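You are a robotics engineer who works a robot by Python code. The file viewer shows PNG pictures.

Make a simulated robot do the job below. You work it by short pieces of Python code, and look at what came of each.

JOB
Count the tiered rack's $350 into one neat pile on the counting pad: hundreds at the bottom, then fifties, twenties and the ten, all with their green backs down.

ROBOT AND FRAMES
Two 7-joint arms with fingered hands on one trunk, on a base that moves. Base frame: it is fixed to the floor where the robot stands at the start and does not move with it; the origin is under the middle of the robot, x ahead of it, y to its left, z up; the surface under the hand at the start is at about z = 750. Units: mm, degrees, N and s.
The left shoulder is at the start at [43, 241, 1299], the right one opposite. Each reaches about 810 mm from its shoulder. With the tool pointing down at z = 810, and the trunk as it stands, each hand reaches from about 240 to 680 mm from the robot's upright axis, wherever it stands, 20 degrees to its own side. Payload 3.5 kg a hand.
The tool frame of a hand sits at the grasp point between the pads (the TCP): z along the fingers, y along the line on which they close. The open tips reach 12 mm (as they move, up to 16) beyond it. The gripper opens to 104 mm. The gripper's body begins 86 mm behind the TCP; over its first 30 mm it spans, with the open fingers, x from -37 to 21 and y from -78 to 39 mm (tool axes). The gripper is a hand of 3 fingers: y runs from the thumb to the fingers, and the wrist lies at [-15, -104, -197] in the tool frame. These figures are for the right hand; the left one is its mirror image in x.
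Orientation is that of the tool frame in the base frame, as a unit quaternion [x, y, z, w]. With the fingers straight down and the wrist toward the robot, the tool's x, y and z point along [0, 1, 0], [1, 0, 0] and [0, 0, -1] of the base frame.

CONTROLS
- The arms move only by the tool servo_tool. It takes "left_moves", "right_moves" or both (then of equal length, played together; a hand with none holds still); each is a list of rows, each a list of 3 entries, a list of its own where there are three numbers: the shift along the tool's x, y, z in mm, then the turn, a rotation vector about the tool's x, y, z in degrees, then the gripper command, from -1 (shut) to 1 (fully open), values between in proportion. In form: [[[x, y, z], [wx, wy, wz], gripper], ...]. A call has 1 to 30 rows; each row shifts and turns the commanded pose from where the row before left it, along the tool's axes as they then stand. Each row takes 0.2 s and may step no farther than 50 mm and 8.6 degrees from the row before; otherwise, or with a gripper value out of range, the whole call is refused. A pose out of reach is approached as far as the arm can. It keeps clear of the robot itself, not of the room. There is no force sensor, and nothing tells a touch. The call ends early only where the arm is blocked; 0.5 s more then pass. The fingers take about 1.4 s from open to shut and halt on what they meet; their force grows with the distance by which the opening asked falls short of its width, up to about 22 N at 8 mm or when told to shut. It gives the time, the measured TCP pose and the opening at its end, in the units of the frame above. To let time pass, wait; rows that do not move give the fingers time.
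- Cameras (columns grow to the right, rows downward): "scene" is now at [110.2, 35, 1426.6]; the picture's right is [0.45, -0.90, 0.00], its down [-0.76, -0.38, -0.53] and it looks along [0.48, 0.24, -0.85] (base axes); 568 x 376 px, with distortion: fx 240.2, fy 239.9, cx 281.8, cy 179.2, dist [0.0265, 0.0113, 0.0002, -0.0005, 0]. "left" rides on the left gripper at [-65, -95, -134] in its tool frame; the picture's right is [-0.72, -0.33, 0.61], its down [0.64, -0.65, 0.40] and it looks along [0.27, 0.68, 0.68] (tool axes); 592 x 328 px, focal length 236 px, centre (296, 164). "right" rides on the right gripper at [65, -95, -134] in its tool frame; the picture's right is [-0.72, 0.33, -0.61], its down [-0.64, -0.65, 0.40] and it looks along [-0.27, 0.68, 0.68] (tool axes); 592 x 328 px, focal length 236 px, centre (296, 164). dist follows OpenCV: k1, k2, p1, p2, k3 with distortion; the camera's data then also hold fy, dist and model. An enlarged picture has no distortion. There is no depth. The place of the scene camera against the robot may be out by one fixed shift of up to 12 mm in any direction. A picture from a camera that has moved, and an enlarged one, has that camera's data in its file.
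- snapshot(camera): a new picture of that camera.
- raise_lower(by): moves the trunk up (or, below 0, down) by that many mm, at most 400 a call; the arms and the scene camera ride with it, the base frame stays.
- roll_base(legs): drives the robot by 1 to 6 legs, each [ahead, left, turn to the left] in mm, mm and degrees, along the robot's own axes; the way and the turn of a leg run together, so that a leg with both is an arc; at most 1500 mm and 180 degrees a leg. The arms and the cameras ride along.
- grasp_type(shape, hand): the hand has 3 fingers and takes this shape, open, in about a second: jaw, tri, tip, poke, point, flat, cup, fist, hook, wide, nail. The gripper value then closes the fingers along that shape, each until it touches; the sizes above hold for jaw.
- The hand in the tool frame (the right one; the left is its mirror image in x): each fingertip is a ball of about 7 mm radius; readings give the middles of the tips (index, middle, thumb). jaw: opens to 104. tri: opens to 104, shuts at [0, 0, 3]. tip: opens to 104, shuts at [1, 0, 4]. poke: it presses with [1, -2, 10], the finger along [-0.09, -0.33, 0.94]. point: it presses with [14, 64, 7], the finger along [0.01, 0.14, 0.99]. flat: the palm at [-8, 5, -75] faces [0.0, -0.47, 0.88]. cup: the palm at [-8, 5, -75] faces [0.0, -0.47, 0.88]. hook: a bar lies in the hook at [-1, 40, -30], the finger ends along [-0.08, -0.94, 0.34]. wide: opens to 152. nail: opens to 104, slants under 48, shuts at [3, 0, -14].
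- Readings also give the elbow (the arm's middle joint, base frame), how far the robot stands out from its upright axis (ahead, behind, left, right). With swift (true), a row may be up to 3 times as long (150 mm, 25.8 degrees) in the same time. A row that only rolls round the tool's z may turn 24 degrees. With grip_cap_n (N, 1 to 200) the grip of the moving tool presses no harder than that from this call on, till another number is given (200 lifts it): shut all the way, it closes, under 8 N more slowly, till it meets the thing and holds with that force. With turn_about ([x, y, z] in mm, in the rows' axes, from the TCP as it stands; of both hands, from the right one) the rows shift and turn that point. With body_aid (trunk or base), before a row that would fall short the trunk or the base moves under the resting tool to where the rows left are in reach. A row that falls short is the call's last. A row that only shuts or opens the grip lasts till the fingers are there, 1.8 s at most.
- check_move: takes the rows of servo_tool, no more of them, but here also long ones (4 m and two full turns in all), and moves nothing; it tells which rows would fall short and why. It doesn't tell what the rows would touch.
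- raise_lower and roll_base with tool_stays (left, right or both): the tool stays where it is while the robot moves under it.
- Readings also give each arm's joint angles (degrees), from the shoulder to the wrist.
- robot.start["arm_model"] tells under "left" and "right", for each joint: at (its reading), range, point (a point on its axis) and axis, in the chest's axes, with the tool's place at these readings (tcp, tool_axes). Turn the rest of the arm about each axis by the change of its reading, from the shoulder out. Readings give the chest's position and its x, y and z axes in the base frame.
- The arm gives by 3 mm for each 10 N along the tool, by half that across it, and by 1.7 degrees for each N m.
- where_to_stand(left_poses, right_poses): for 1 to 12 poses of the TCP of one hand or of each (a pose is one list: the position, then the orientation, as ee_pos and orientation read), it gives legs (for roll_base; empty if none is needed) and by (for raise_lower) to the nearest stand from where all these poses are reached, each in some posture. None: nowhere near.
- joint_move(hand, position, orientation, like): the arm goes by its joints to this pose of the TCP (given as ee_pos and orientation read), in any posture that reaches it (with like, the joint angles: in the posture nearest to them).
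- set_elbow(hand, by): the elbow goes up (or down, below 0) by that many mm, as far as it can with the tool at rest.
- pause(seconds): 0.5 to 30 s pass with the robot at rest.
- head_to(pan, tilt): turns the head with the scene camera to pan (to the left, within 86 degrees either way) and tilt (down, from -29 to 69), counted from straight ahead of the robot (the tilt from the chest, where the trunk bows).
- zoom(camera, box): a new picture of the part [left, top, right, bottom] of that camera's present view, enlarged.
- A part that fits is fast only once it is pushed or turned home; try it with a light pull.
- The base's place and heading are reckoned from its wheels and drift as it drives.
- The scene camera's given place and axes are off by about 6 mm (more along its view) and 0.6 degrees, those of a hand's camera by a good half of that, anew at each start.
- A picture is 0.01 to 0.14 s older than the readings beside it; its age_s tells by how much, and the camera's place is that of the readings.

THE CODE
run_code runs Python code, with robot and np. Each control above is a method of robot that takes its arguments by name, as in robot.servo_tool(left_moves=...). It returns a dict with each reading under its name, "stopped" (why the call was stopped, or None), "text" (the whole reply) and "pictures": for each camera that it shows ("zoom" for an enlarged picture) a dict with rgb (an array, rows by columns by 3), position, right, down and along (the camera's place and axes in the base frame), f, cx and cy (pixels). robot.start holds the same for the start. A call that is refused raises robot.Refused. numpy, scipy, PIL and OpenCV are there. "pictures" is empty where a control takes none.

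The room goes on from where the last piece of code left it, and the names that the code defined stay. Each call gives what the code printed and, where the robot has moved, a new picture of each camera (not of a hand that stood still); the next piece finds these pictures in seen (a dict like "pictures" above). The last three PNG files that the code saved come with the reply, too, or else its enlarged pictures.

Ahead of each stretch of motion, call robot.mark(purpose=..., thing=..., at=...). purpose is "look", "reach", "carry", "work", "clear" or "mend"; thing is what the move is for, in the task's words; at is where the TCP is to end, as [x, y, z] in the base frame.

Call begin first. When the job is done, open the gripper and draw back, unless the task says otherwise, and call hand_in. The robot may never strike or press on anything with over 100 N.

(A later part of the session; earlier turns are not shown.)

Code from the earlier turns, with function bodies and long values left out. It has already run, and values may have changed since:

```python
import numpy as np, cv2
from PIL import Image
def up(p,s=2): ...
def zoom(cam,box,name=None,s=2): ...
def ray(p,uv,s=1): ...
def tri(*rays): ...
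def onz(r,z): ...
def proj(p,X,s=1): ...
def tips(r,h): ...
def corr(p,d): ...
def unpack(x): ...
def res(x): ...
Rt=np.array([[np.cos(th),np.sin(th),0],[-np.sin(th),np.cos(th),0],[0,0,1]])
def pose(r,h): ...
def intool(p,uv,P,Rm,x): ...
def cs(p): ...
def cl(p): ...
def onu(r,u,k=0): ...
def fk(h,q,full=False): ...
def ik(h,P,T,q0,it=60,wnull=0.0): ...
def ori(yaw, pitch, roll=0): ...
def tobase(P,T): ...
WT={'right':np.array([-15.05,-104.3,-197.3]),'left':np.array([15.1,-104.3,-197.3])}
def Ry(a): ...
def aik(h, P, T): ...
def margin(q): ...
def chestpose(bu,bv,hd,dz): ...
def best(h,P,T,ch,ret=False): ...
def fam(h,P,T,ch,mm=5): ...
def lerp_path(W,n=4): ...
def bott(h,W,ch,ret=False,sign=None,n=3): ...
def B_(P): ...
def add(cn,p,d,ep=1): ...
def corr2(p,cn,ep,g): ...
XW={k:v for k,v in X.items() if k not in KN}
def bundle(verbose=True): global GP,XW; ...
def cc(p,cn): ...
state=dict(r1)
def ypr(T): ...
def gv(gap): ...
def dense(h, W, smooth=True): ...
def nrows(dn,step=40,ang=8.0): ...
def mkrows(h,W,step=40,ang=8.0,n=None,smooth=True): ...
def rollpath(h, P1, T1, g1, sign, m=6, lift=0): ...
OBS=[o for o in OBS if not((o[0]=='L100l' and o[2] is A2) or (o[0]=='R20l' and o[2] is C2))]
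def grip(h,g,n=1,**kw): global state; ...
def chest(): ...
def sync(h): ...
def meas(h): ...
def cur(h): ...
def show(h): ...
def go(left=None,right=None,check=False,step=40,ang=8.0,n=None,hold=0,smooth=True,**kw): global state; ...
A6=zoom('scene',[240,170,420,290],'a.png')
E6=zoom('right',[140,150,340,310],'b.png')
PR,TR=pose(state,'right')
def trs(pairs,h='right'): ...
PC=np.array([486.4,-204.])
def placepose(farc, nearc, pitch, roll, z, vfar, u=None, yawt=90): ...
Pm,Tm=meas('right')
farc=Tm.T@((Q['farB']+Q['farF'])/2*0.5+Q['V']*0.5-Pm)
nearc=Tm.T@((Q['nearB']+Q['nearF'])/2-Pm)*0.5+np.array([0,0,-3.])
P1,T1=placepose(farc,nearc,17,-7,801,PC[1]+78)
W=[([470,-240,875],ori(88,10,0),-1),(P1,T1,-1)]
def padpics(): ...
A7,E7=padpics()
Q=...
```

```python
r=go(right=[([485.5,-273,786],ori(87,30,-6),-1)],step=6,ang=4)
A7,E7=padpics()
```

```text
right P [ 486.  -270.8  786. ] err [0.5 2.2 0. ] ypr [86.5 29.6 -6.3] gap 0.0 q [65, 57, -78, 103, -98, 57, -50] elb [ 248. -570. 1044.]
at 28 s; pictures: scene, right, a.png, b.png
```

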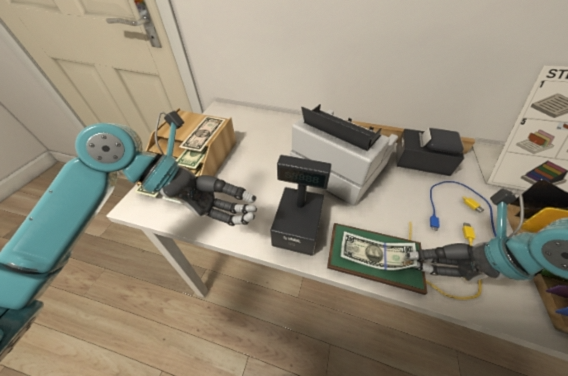

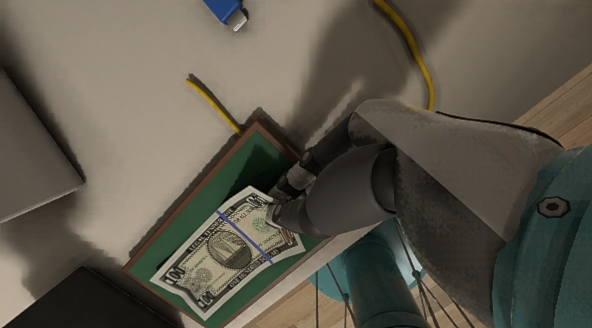

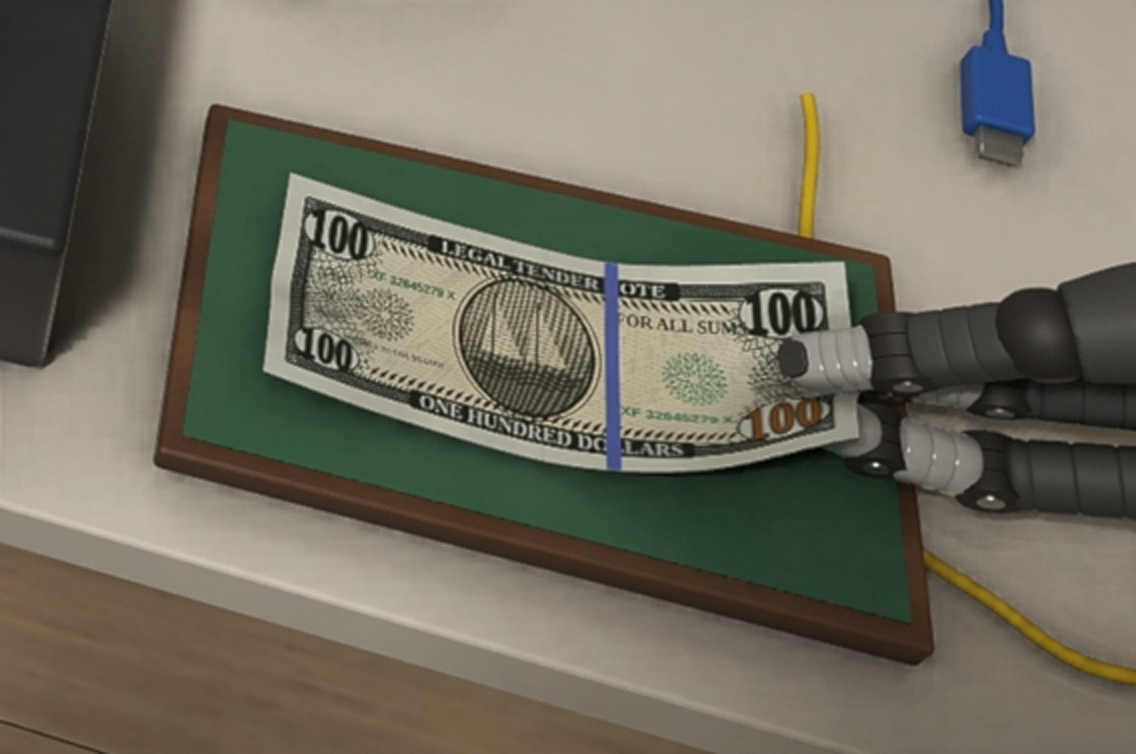

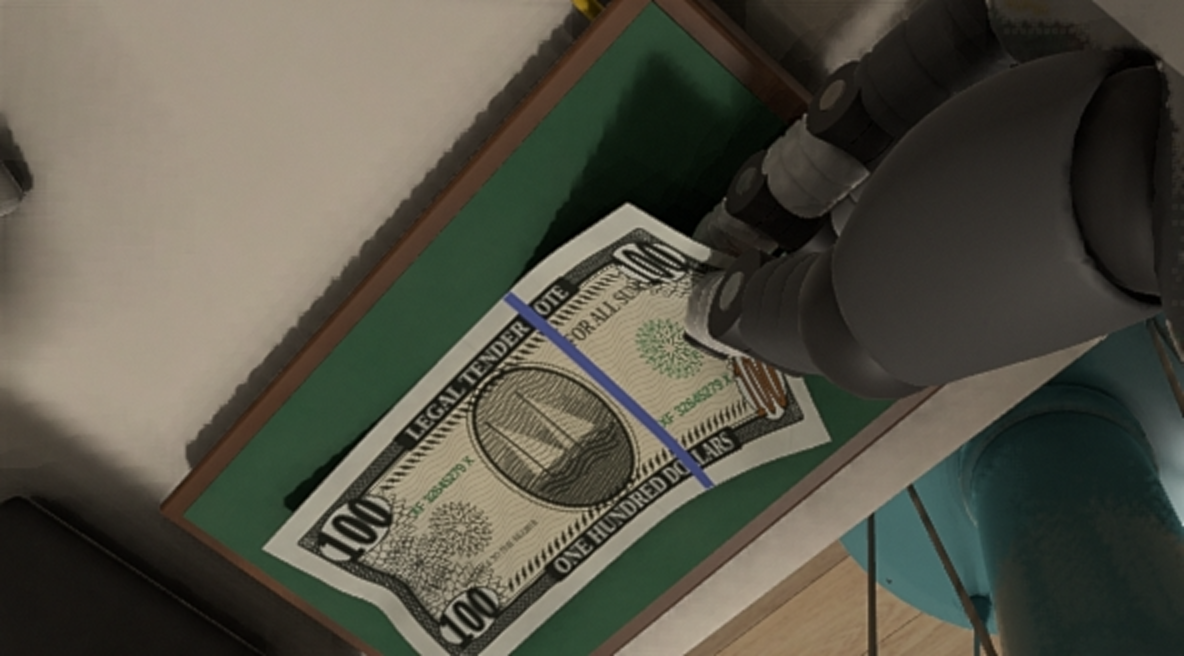

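```python
robot.mark(purpose='clear',thing='the first hundred',at=B_([485,-310,795]))
P,T=cur('right')
r=go(right=[(P+[0,0,4],T,-1),(P+[0,0,8.5],T,gv(11))],step=4.3,hold=2,smooth=False);print(r['right_fingertips'])
A8=zoom('scene',[315,210,445,305],'c.png')
r=go(right=[(P+[0,-36,8.5],T,gv(11))],step=12);print(r['right_fingertips'])
A7,E7=padpics()
```

```text
right P [ 484.9 -272.6  794. ] err [-0.6  0.4 -0.5] ypr [86.4 29.6 -6.3] gap 12.3 q [65, 58, -77, 104, -98, 58, -49] elb [ 248. -573. 1051.]
[[5.6, 12.9, 3.8], [-11.0, 11.9, 3.3], [-0.2, -14.0, 3.2]]
right P [ 485.6 -310.   793.7] err [ 0.1 -1.  -0.8] ypr [86.6 29.4 -6.2] gap 11.7 q [64, 62, -76, 102, -94, 58, -57] elb [ 231. -582. 1056.]
[[5.6, 12.9, 3.8], [-10.2, 12.5, 4.1], [-0.2, -14.0, 3.2]]
at 31 s; pictures: scene, right, c.png, a.png, b.png
```

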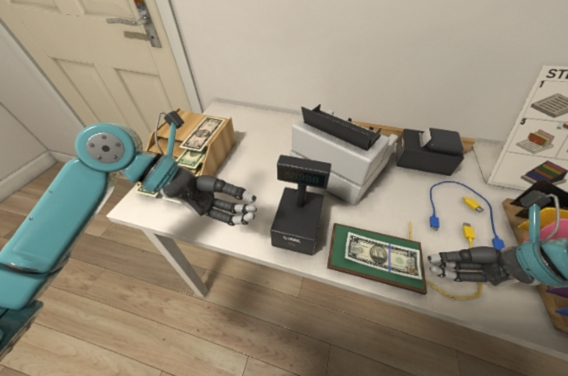

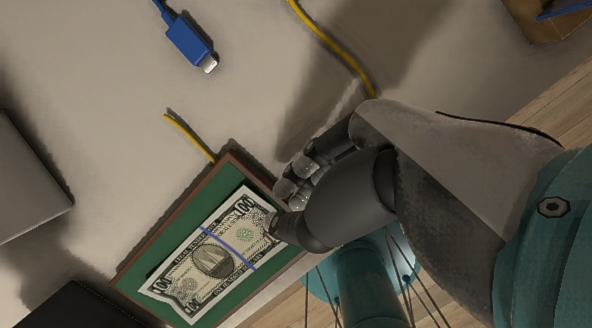

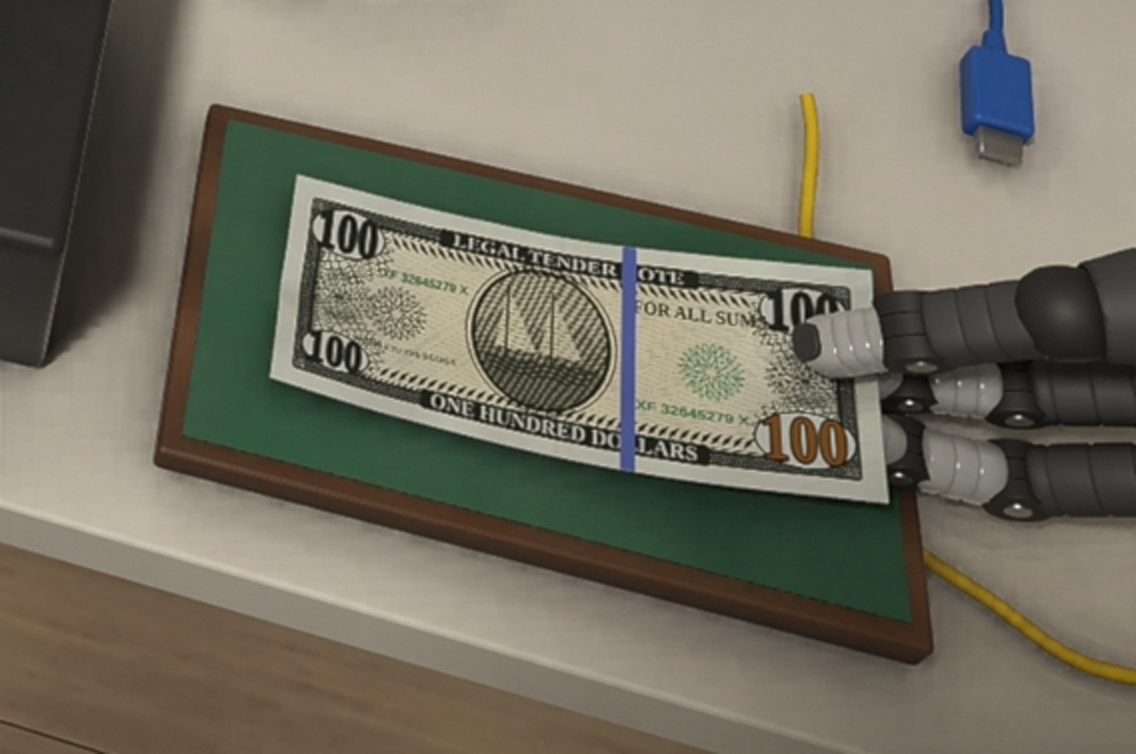

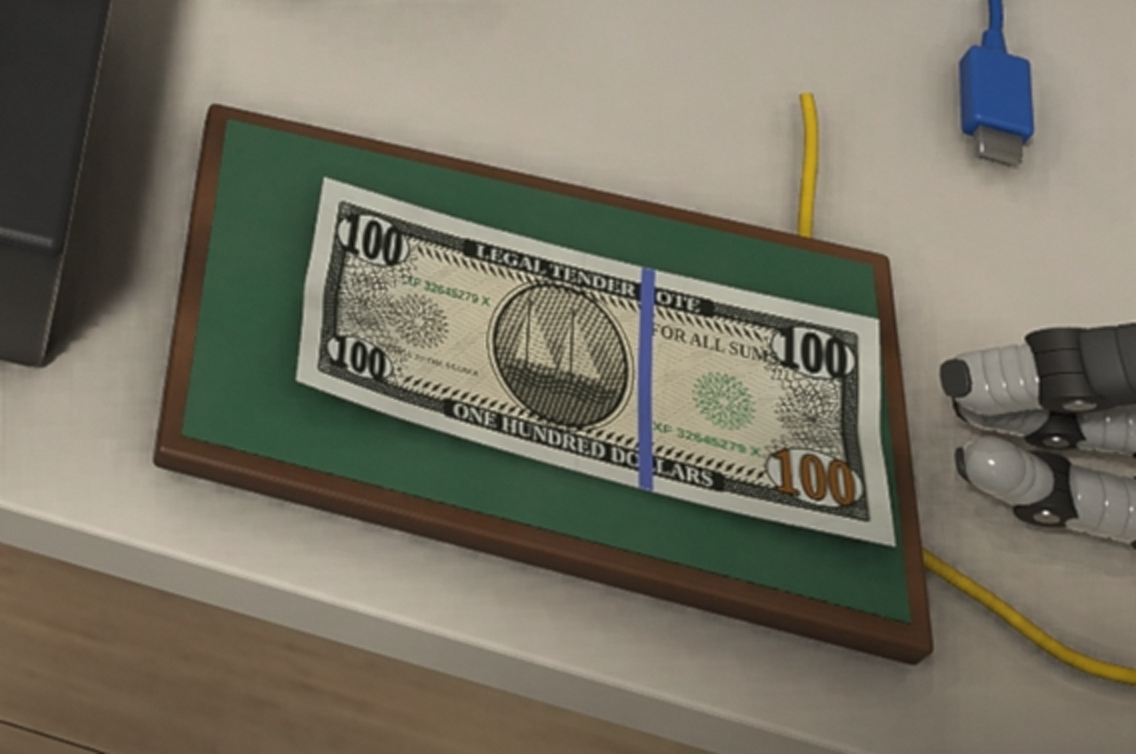

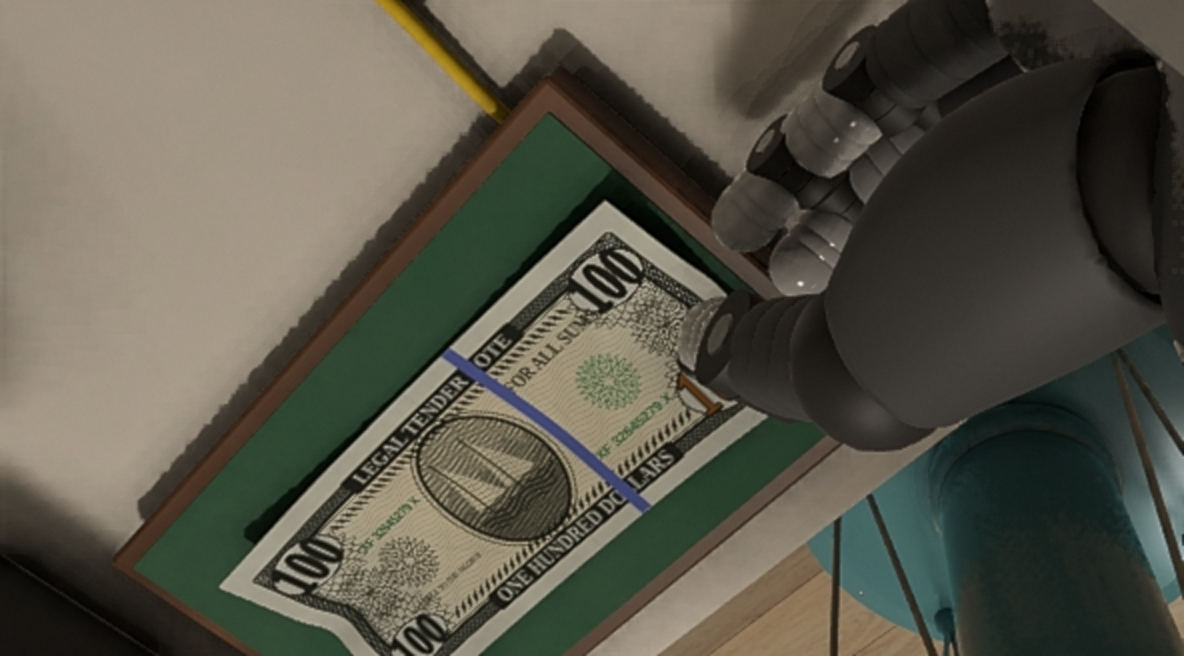

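```python
E8=zoom('right',[120,230,260,328],'b.png')
Q1=trs([('farB',(A7,'scene',(324,177)),(E7,'right',(219,585))),('nearB',(A7,'scene',(879,320)),(E7,'right',(605,201))),('blB',(A7,'scene',(648,269)),(E7,'right',(446,353))),('blF',(A7,'scene',(645,489)),(E7,'right',(647,511))),('V',(A7,'scene',(304,300)),(E7,'right',(332,630)))])
for n,uv,z in [('farF',(296,380),771),('nearF',(896,546),769)]: print(n,Rt@onz(ray(cc(A7,'scene'),uv,2),z))
print('opened',Rt@onz(ray(cc(A8,'scene'),(297,175),2),770),'before',Rt@onz(ray(cc(A8,'scene'),(290,173),2),770))
C8=zoom('left',[310,130,430,225],'c.png')
```

```text
farB tool [ 31.  -67.2 162.4] [0.2 0.2] tab [ 519.6 -135.8  774.9]
nearB tool [28.  11.7 28.4] [0.9 0.9] tab [ 515.9 -291.3  772.3]
blB tool [ 29.3 -14.4  83.7] [0.5 0.5] tab [ 518.  -230.4  767.8]
blF tool [-36.8 -18.9  83. ] [0.7 0.7] tab [ 451.8 -228.3  765.8]
V tool [ -3.6 -62.4 166.9] [2.4 2.4] tab [ 485.8 -134.   765.3]
farF [ 455.3 -134.1  771. ]
nearF [ 450.9 -290.9  769. ]
opened [ 521.  -128.6  770. ] before [ 521.2 -126.5  770. ]
at 31 s; pictures: b.png, c.png
```

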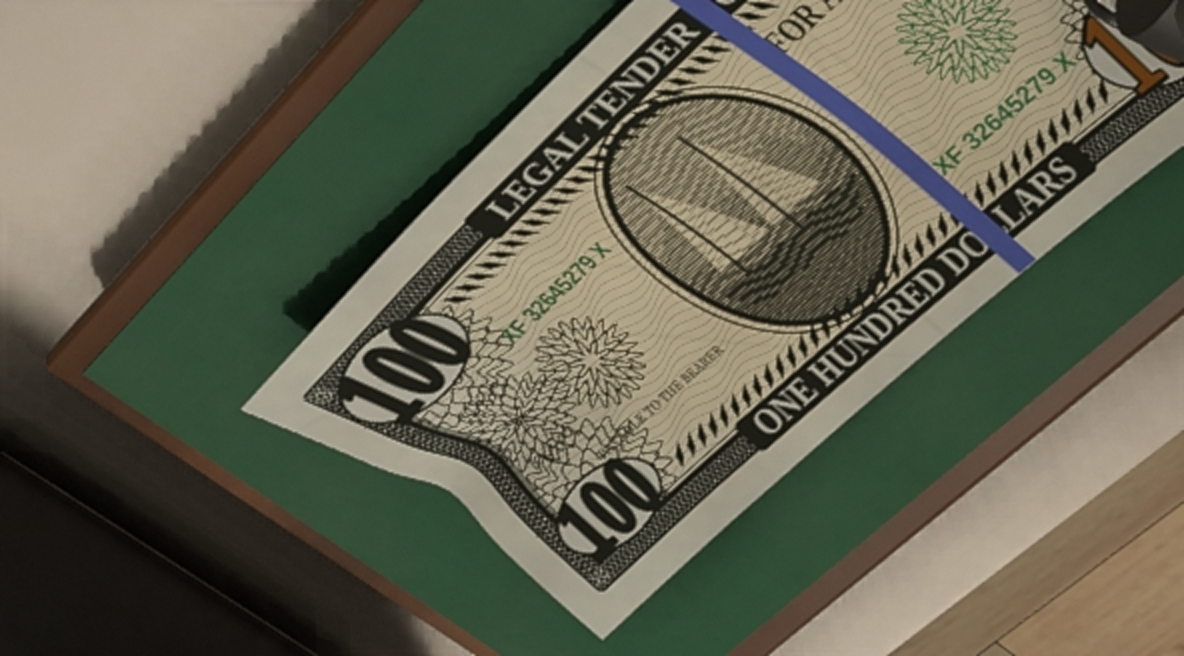

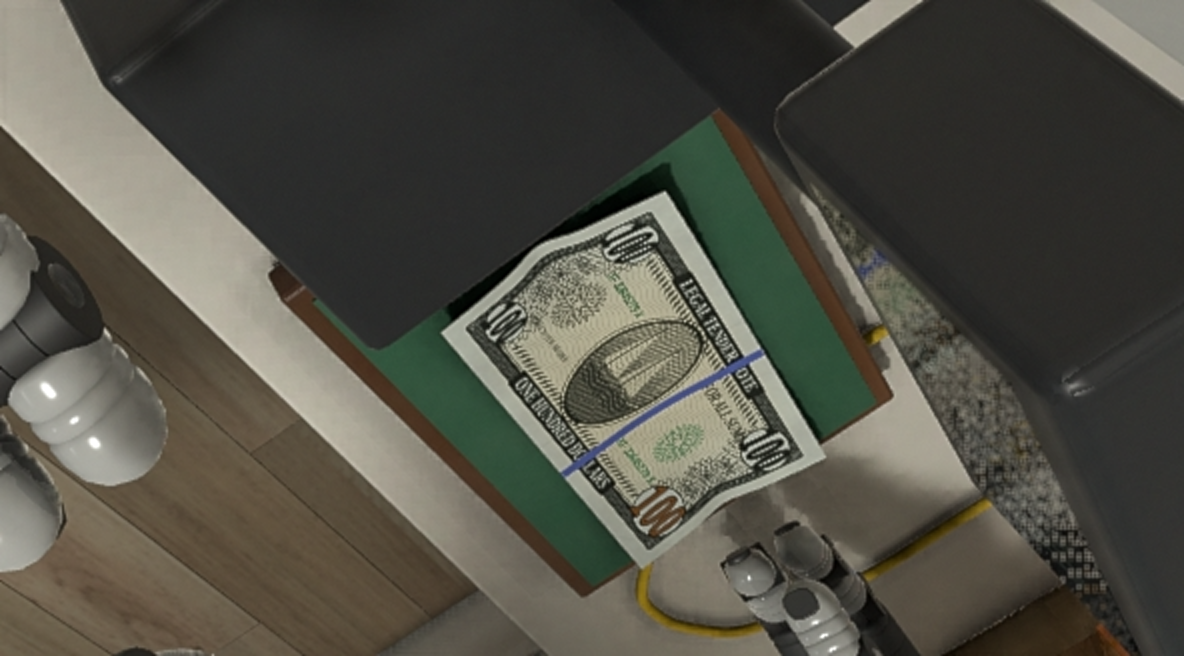

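```python
PILE=dict(c=np.array([485.4,-213.]),yaw=88.6)
E_=Rt@(XW['R100l']+XW['R100r'])/2;d=Rt@(XW['R100l']-XW['R100r']);print(E_,np.degrees(np.arctan2(-d[0],d[1])))
Tp=ori(-1.5,32,180)
W=rollpath('left',[455,E_[1]-2,825],Tp,gv(14),1,lift=25)+[([E_[0]-14,E_[1]-2,786],Tp,gv(14))]
for w in W: print(w[0].round(),ypr(w[1]).round(),'cam',(w[0]+w[1]@[-65,-95,-134]).round(),'wrist',(w[0]+w[1]@WT['left']).round())
go(left=W,check=True)
fam('left',[508,320,777],Tp,chest());fam('left',[380,320,800],ori(-1.5,20,180),chest())
```

```text
[495.8 321.  770.6] -1.85718419252604
turn 145.404108647964
[443.  80. 922.] [-87.   7.  28.] cam [ 450.  200. 1052.] wrist [ 372.  263. 1030.]
[452. 107. 909.] [-86.  15.  55.] cam [ 403.  206. 1047.] wrist [ 344.  278. 1004.]
[460. 144. 889.] [-77.  26.  83.] cam [ 355.  209. 1015.] wrist [316. 294. 972.]
[466. 191. 866.] [-58.  35. 114.] cam [318. 215. 960.] wrist [288. 309. 933.]
[467. 250. 844.] [-31.  38. 149.] cam [297. 229. 889.] wrist [261. 325. 889.]
[455. 319. 825.] [  -1.   32. -180.] cam [289. 258. 815.] wrist [233. 340. 841.]
Traceback (most recent call last):
  File "code40", line 6, in <module>
    for w in W: print(w[0].round(),ypr(w[1]).round(),'cam',(w[0]+w[1]@[-65,-95,-134]).round(),'wrist',(w[0]+w[1]@WT['left']).round())
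                      ^^^^^^^^^^
AttributeError: 'list' object has no attribute 'round'. Did you mean: 'count'?
at 31 s; pictures: none, as the robot has not moved
```

```python
go(left=W,check=True)
fam('left',[508,320,777],Tp,chest());fam('left',[380,320,800],ori(-1.5,20,180),chest())
```

```text
23 rows; every row is in reach
  fam 0 n 49 best [  -5.   10.   26.   92.  129.  -30. -114.] [ 43. 217. 856.] | low [   7.   -5.   46.   92.  100.  -48. -101.] [ 95. 143. 844.] | hi z 1057.0
  fam 1 n 58 best [  1.  60. -36.  92.  80.  48. -23.] [ 89. 404. 982.] | low [  7.  -5.  46.  92. -80.  48.  79.] [ 95. 143. 844.] | hi z 1057.0
  fam 0 n 30 best [ -18.   -1.   40.   97.  143.  -53. -125.] [-31. 163. 871.] | low [   3.  -17.   68.   97.  112.  -75. -107.] [ 65.  90. 851.] | hi z 1037.0
  fam 1 n 46 best [-25.  61. -28.  97.  67.  74. -19.] [  22.  408. 1004.] | low [  3. -17.  68.  97. -68.  75.  73.] [ 65.  90. 851.] | hi z 1037.0
  fam 2 n 1 best [ 162.  114.  140.   97. -107.  -80.  159.] [  46.  418. 1013.] | low [ 162.  114.  140.   97. -107.  -80.  159.] [  46.  418. 1013.] | hi z 1013.0
  fam 3 n 1 best [162. 114. 140.  97.  73.  80. -21.] [  46.  418. 1013.] | low [162. 114. 140.  97.  73.  80. -21.] [  46.  418. 1013.] | hi z 1013.0
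at 31 s; pictures: scene
```

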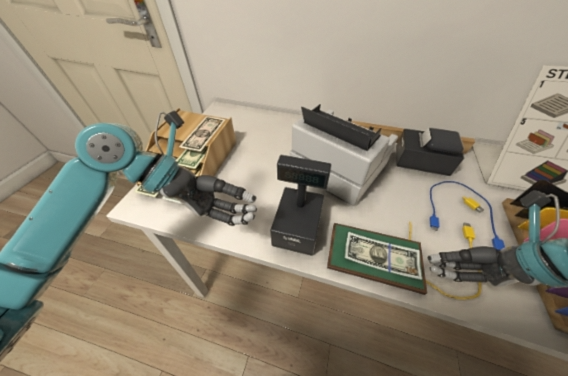

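```python
robot.mark(purpose='reach',thing='the green-side-up hundred in the tiered rack',at=B_([508,319,777]))
r=go(left=W,hold=1);print(r['left_fingertips'])
A9=zoom('scene',[120,150,230,235],'a.png')
C9=zoom('left',[200,120,440,290],'b.png')
```

```text
left P [484.  317.5 787. ] err [ 2.1 -1.5  1. ] ypr [ -1.9  31.8 179.6] gap 15.1 q [-5, 2, 35, 97, 114, -38, -103] elb [ 34. 177. 848.]
[[-6.1, 14.1, 4.0], [10.7, 14.5, 3.6], [0.0, -14.9, 2.8]]
at 36 s; pictures: scene, left, a.png, b.png
```

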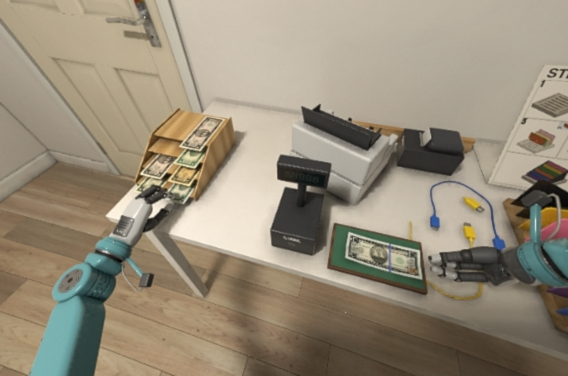

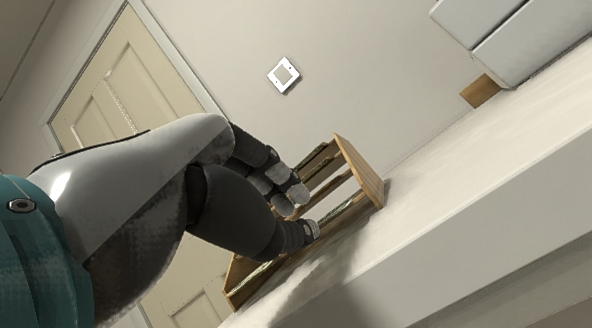

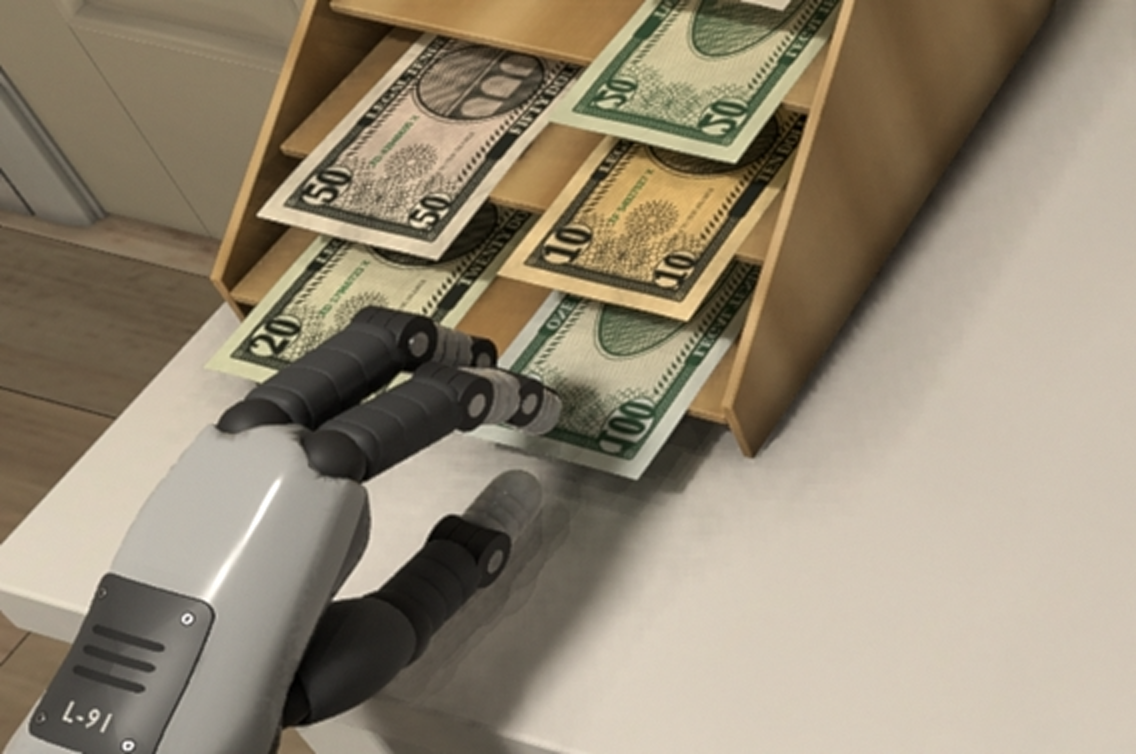

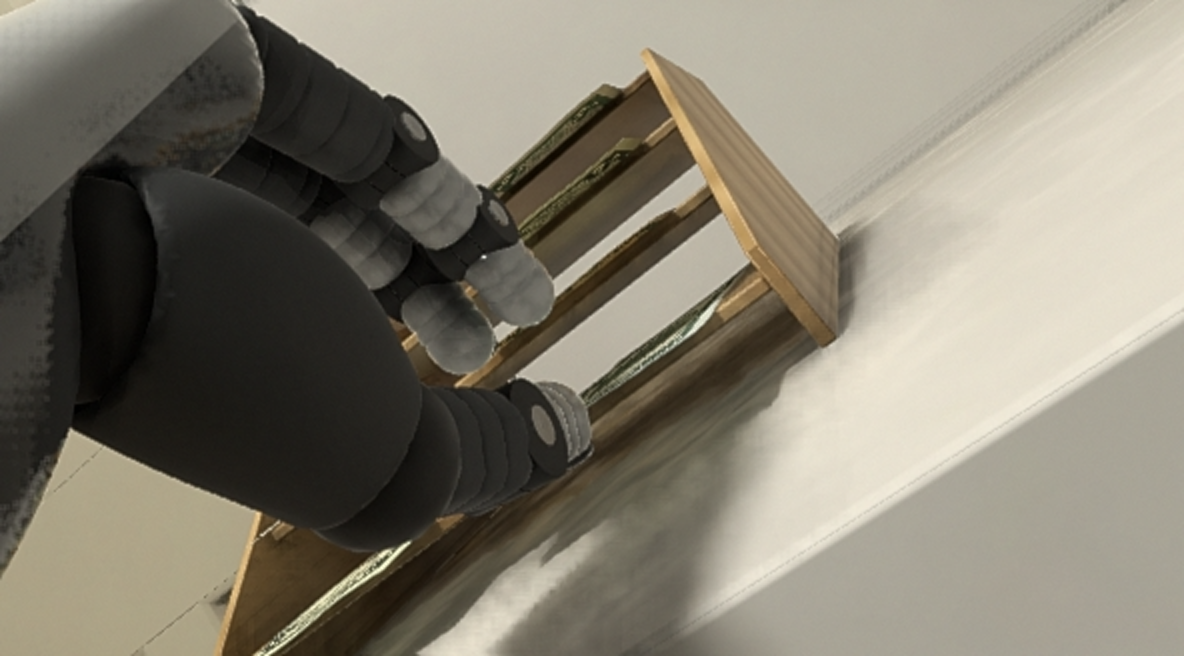

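```python
C10=zoom('left',[290,160,400,235],'c.png')
add('left',C9,{'R10r':(672,209),'R20r':(628,138),'R50r':(605,84),'R100r':(700,333),'sideTop':(750,254),'rackFRb2':(821,347)})
bundle(False)
for n in ['R100l','R100r','R10r','R20r','R50r','L50l','L20r','rackFRb2','tabFL','padFL']: print(n,Rt@XW[n])
print([onu(ray(cc(C9,'left'),uv,2),u_) for uv,u_ in [((1184,308),414),((760,580),416)]])
Q=trs([('IP',(A9,'scene',(493,562)),(C9,'left',(543,424)))],'left')
PL,TL=pose(state,'left')
for uv in [(365,551),(470,515),(560,476),(590,455),(560,385)]:
    x=intool(cc(C9,'left'),uv,PL,TL,-2);print(x,Rt@(PL+TL@x))
```

```text
cost 115.4 221 {'scene': [1.46, -4.85, 8.14, 0.15, -0.3, 0.36], 'left': [1.21, -1.74, -1.24, -0.09, 0.16, 0.03], 'right': [3.21, 2.39, 3.25, -0.2, 0.2, 0.05], 'shift': [0.14, 1.95, -4.49], 'odo': [-2.33, -0.12, -0.02]}
R100l [497.9 353.7 769.9]
R100r [495.5 288.  769.9]
R10r [537.5 285.9 795. ]
R20r [579.5 285.3 821.7]
R50r [621.8 284.4 847.5]
L50l [541.6 440.  795.6]
L20r [497.8 375.3 769.8]
rackFRb2 [522.9 273.9 751.4]
tabFL [423.5 473.9 751.4]
padFL [ 434.2 -106.3  763. ]
[array([414. , 237.2, 751.1]), array([416. , 283.9, 751. ])]
IP tool [ -9.6 -24.8 -18. ] [0. 0.] tab [455.3 308.7 775.5]
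[ -2.  -46.3 -56.5] [411.5 317.6 777.4]
[ -2.  -38.3 -33.9] [435.  316.9 772.3]
[ -2.  -26.5  -4.5] [466.1 315.9 766.8]
[ -2.  -19.3   9.9] [482.2 315.5 765.3]
[-2.  -3.4 10.8] [491.3 315.3 778.4]
at 36 s; pictures: c.png
```

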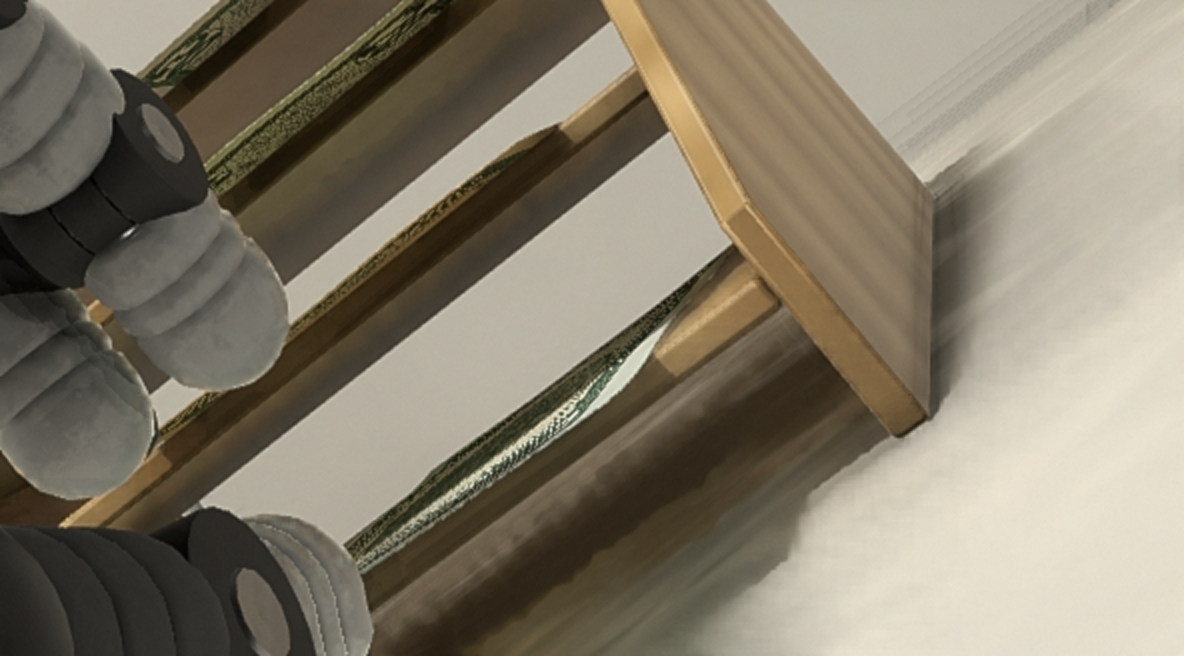

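```python
OBS=[o for o in OBS if not(o[2] is C9 and o[0] in('R100r','R10r','R20r','R50r'))]
bundle(False)
off=meas('left')[0]-cur('left')[0];print(off)
r=go(left=[([488,320.5,775.5],Tp,gv(14)),([505,320.5,775.2],Tp,gv(14))],step=9)
C10=zoom('left',[270,150,400,260],'c.png')
A9=zoom('scene',[130,160,220,225],'a.png')
```

```text
cost 67.9 213 {'scene': [1.46, -4.8, 7.59, 0.08, -0.3, 0.27], 'left': [1.83, -3.57, -1.31, -0.36, 0.1, -0.07], 'right': [2.06, 2.24, 3.13, -0.16, 0.33, 0.05], 'shift': [1.26, 2.66, -4.21], 'odo': [-2.52, 0.12, -0.04]}
[ 2.1 -1.5  1. ]
left P [503.5 318.8 774.2] err [-1.5 -1.7 -1. ] ypr [ -1.7  31.9 179.7] gap 15.2 q [0, 2, 35, 91, 114, -38, -106] elb [ 63. 179. 847.]
at 37 s; pictures: scene, left, c.png, a.png
```

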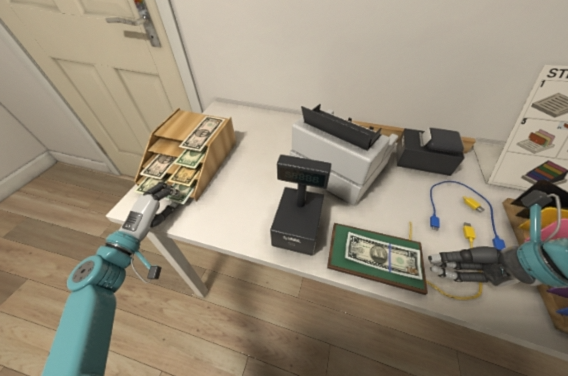

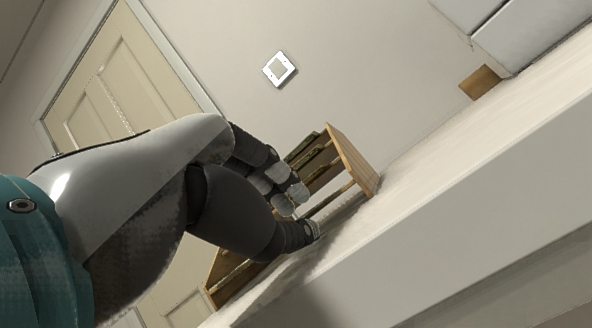

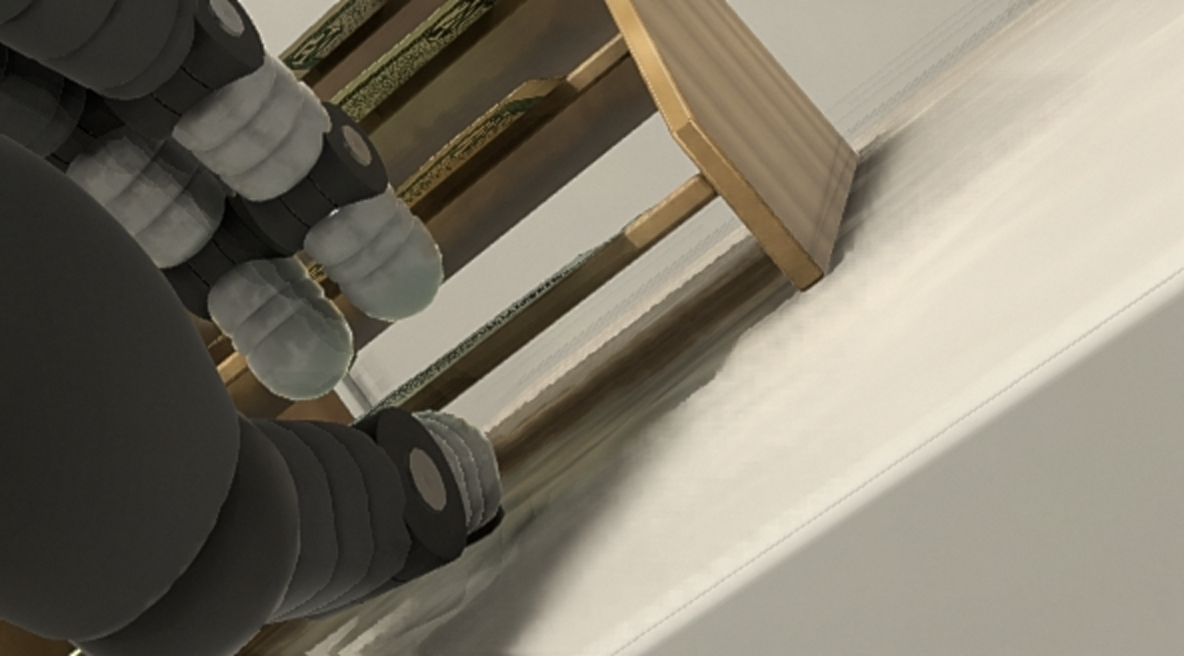

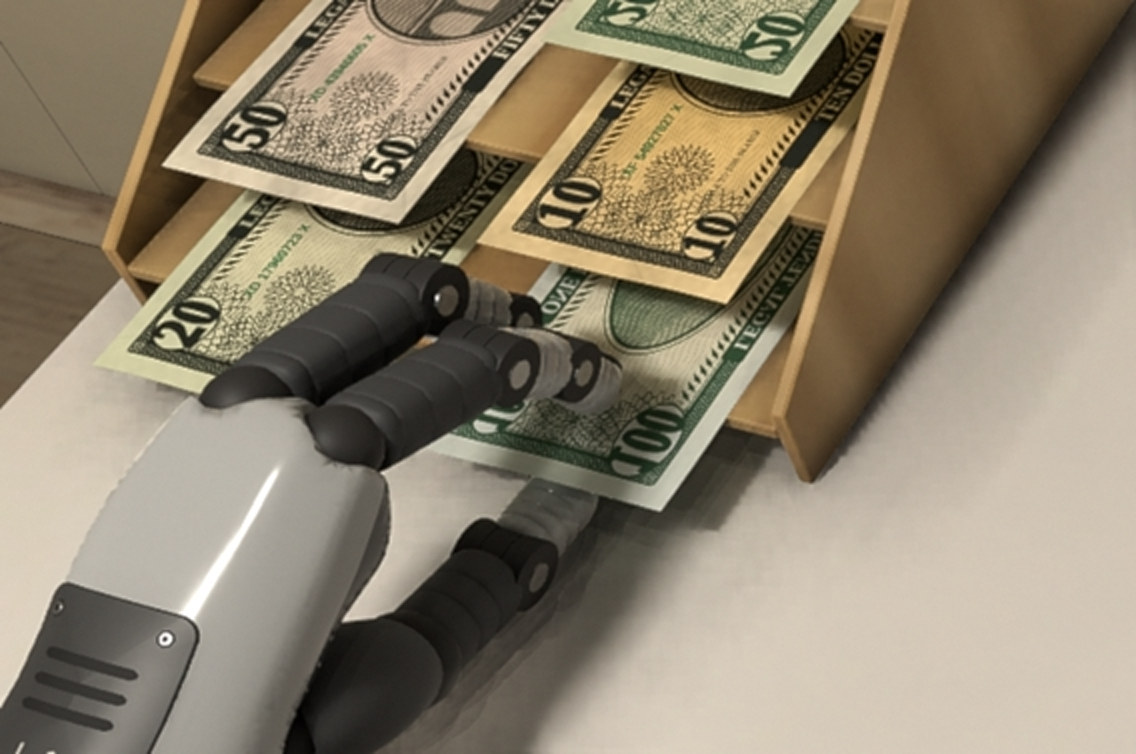

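```python
Tq=ori(-1.5,27,180)
r=go(left=[([506.5,321,782],Tq,gv(10))],step=9,grip_cap_n=2)
r=grip('left',-1,3,grip_cap_n=2)
C10=zoom('left',[270,150,400,260],'c.png')
A9=zoom('scene',[130,160,220,225],'a.png')
```

```text
left P [506.9 319.7 782. ] err [ 0.4 -1.3  0. ] ypr [ -1.4  26.6 179.9] gap 13.1 q [2, 0, 39, 88, 118, -44, -113] elb [ 74. 166. 846.]
left P [506.7 319.9 781.8] err [ 0.2 -1.1 -0.2] ypr [ -1.3  26.8 179.9] gap 0.0 q [2, 0, 39, 88, 118, -44, -113] elb [ 75. 169. 846.]
[[-5.8, 4.4, 5.1], [12.9, 1.6, 5.7], [1.8, -6.6, 5.0]] None
at 39 s; pictures: scene, left, c.png, a.png
```

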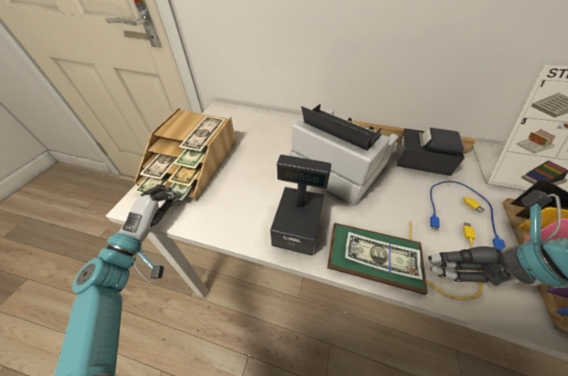

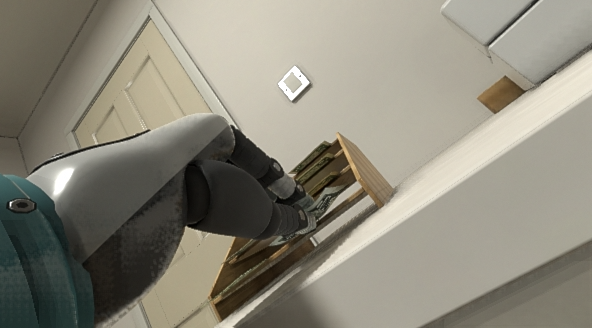

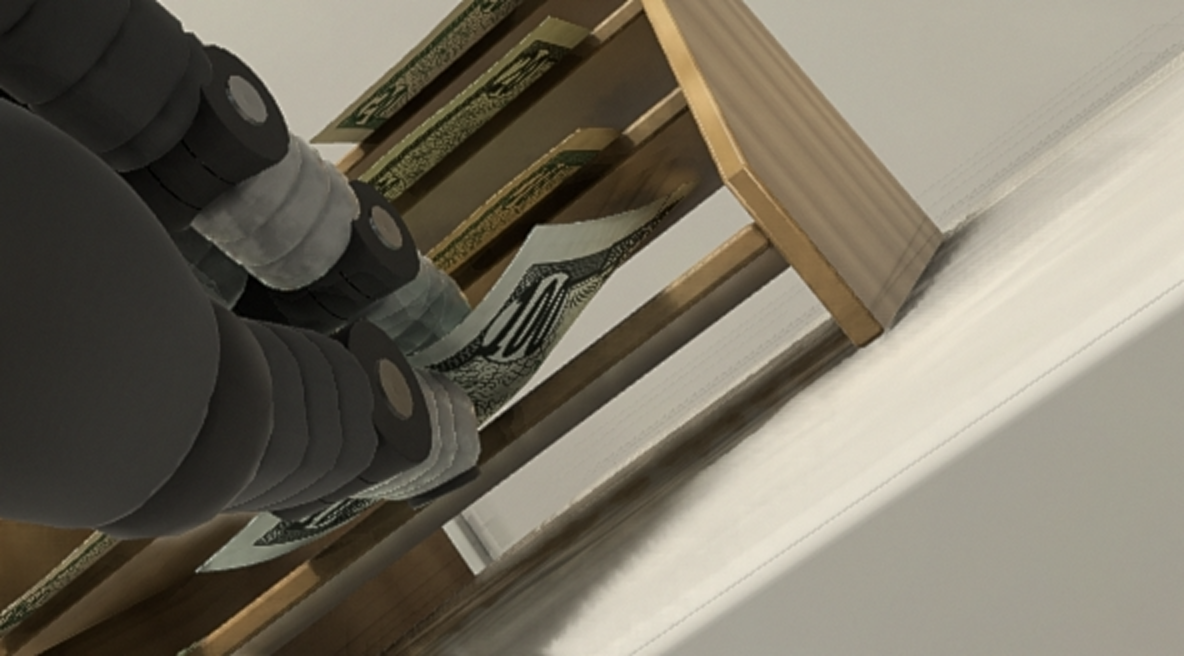

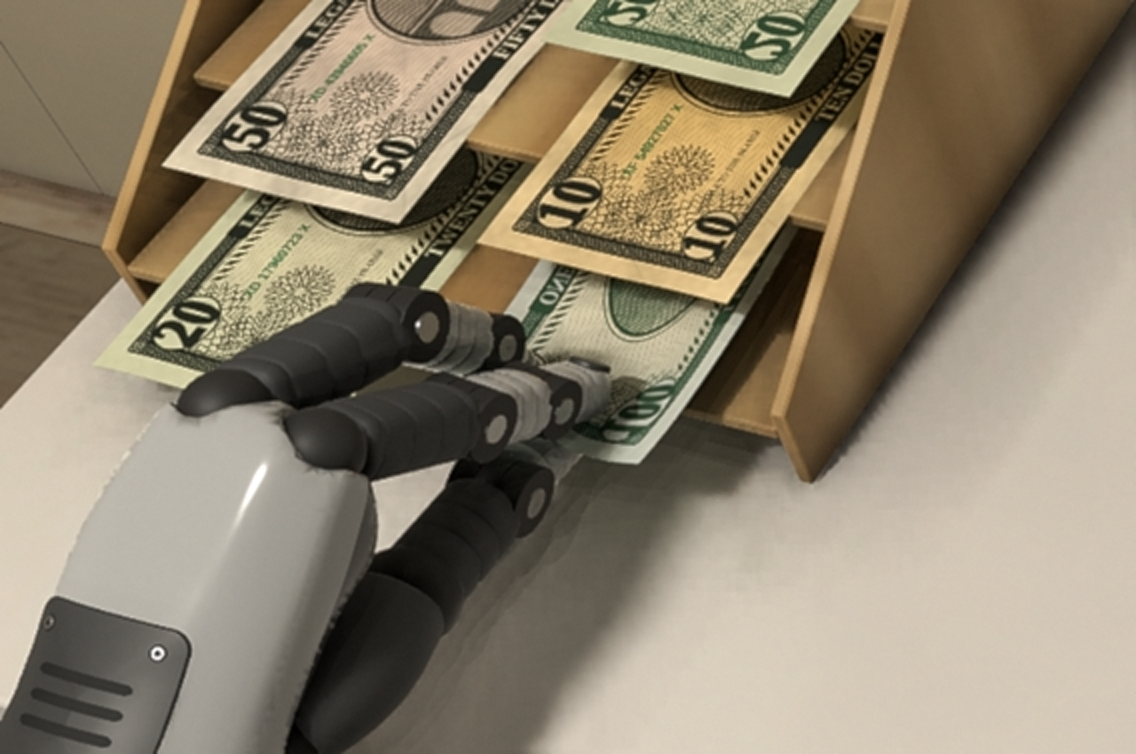

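```python
Q=trs([('cr',(A9,'scene',(639,462)),(C10,'left',(535,226)))],'left')
PL,TL=pose(state,'left')
for x in (20,25,30): 
    p=intool(cc(C10,'left'),(197,572),PL,TL,x);print(p,Rt@(PL+TL@p))
C11=zoom('left',[275,185,345,255],'c.png')
A11=zoom('scene',[160,178,200,210],'a.png')
```

```text
cr tool [-29.1  -2.6  -7.2] [0. 0.] tab [498.5 291.  782.8]
[ 20.  -18.8 -19.5] [481.3 340.4 773.7]
[ 25.  -14.6 -13. ] [489.1 345.2 774.6]
[ 30.  -10.3  -6.5] [496.9 350.1 775.4]
at 39 s; pictures: c.png, a.png
```

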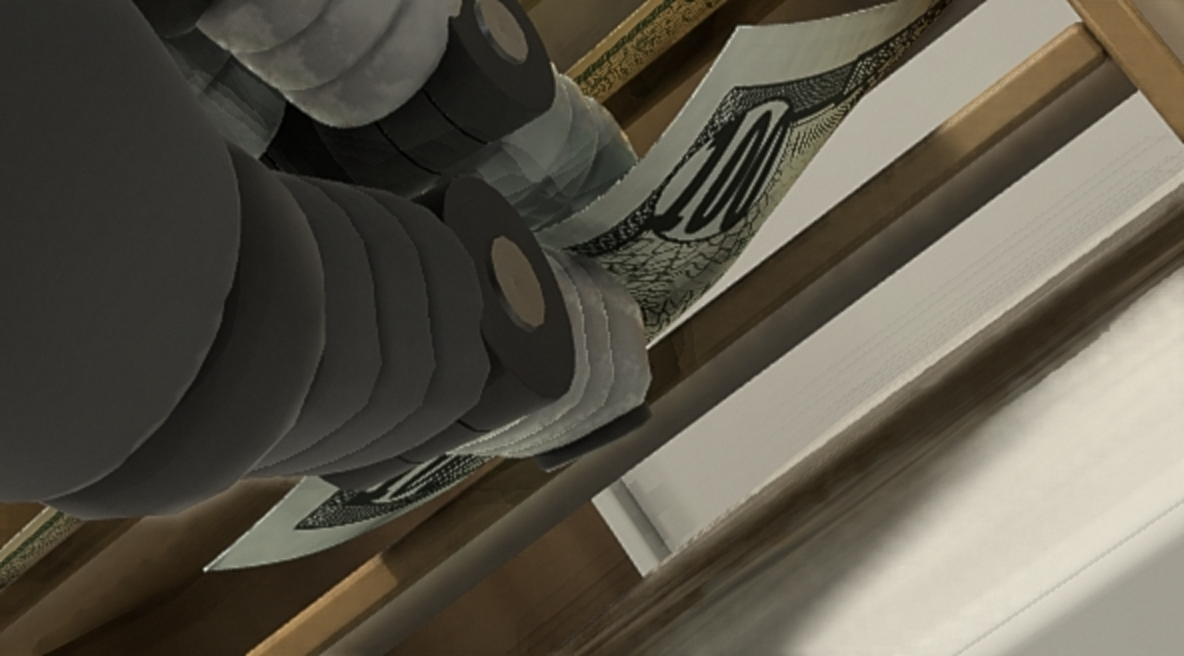

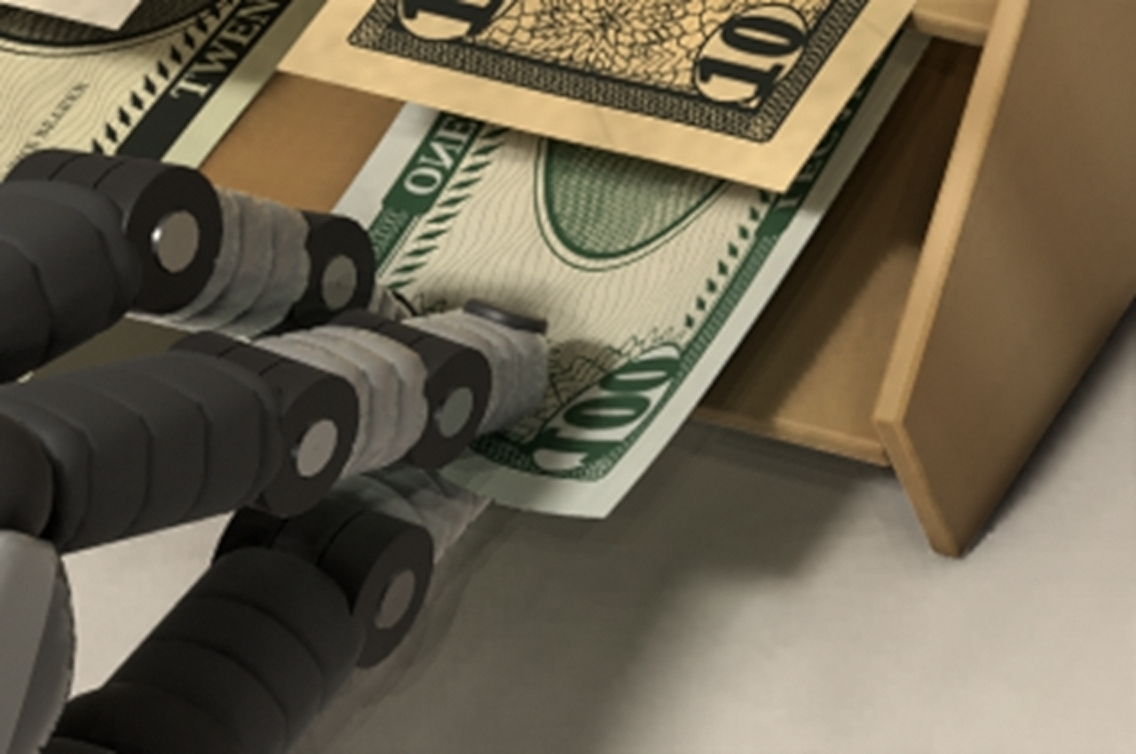

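```python
A12,E12=padpics()
d=np.abs(A12['rgb'].astype(int)-A7['rgb'].astype(int)).sum(2);Image.fromarray(np.clip(cv2.resize(d.astype(np.float32),None,fx=2,fy=2),0,255).astype(np.uint8)).save('c.png')
```

```text
at 39 s; pictures: a.png, b.png, c.png
```

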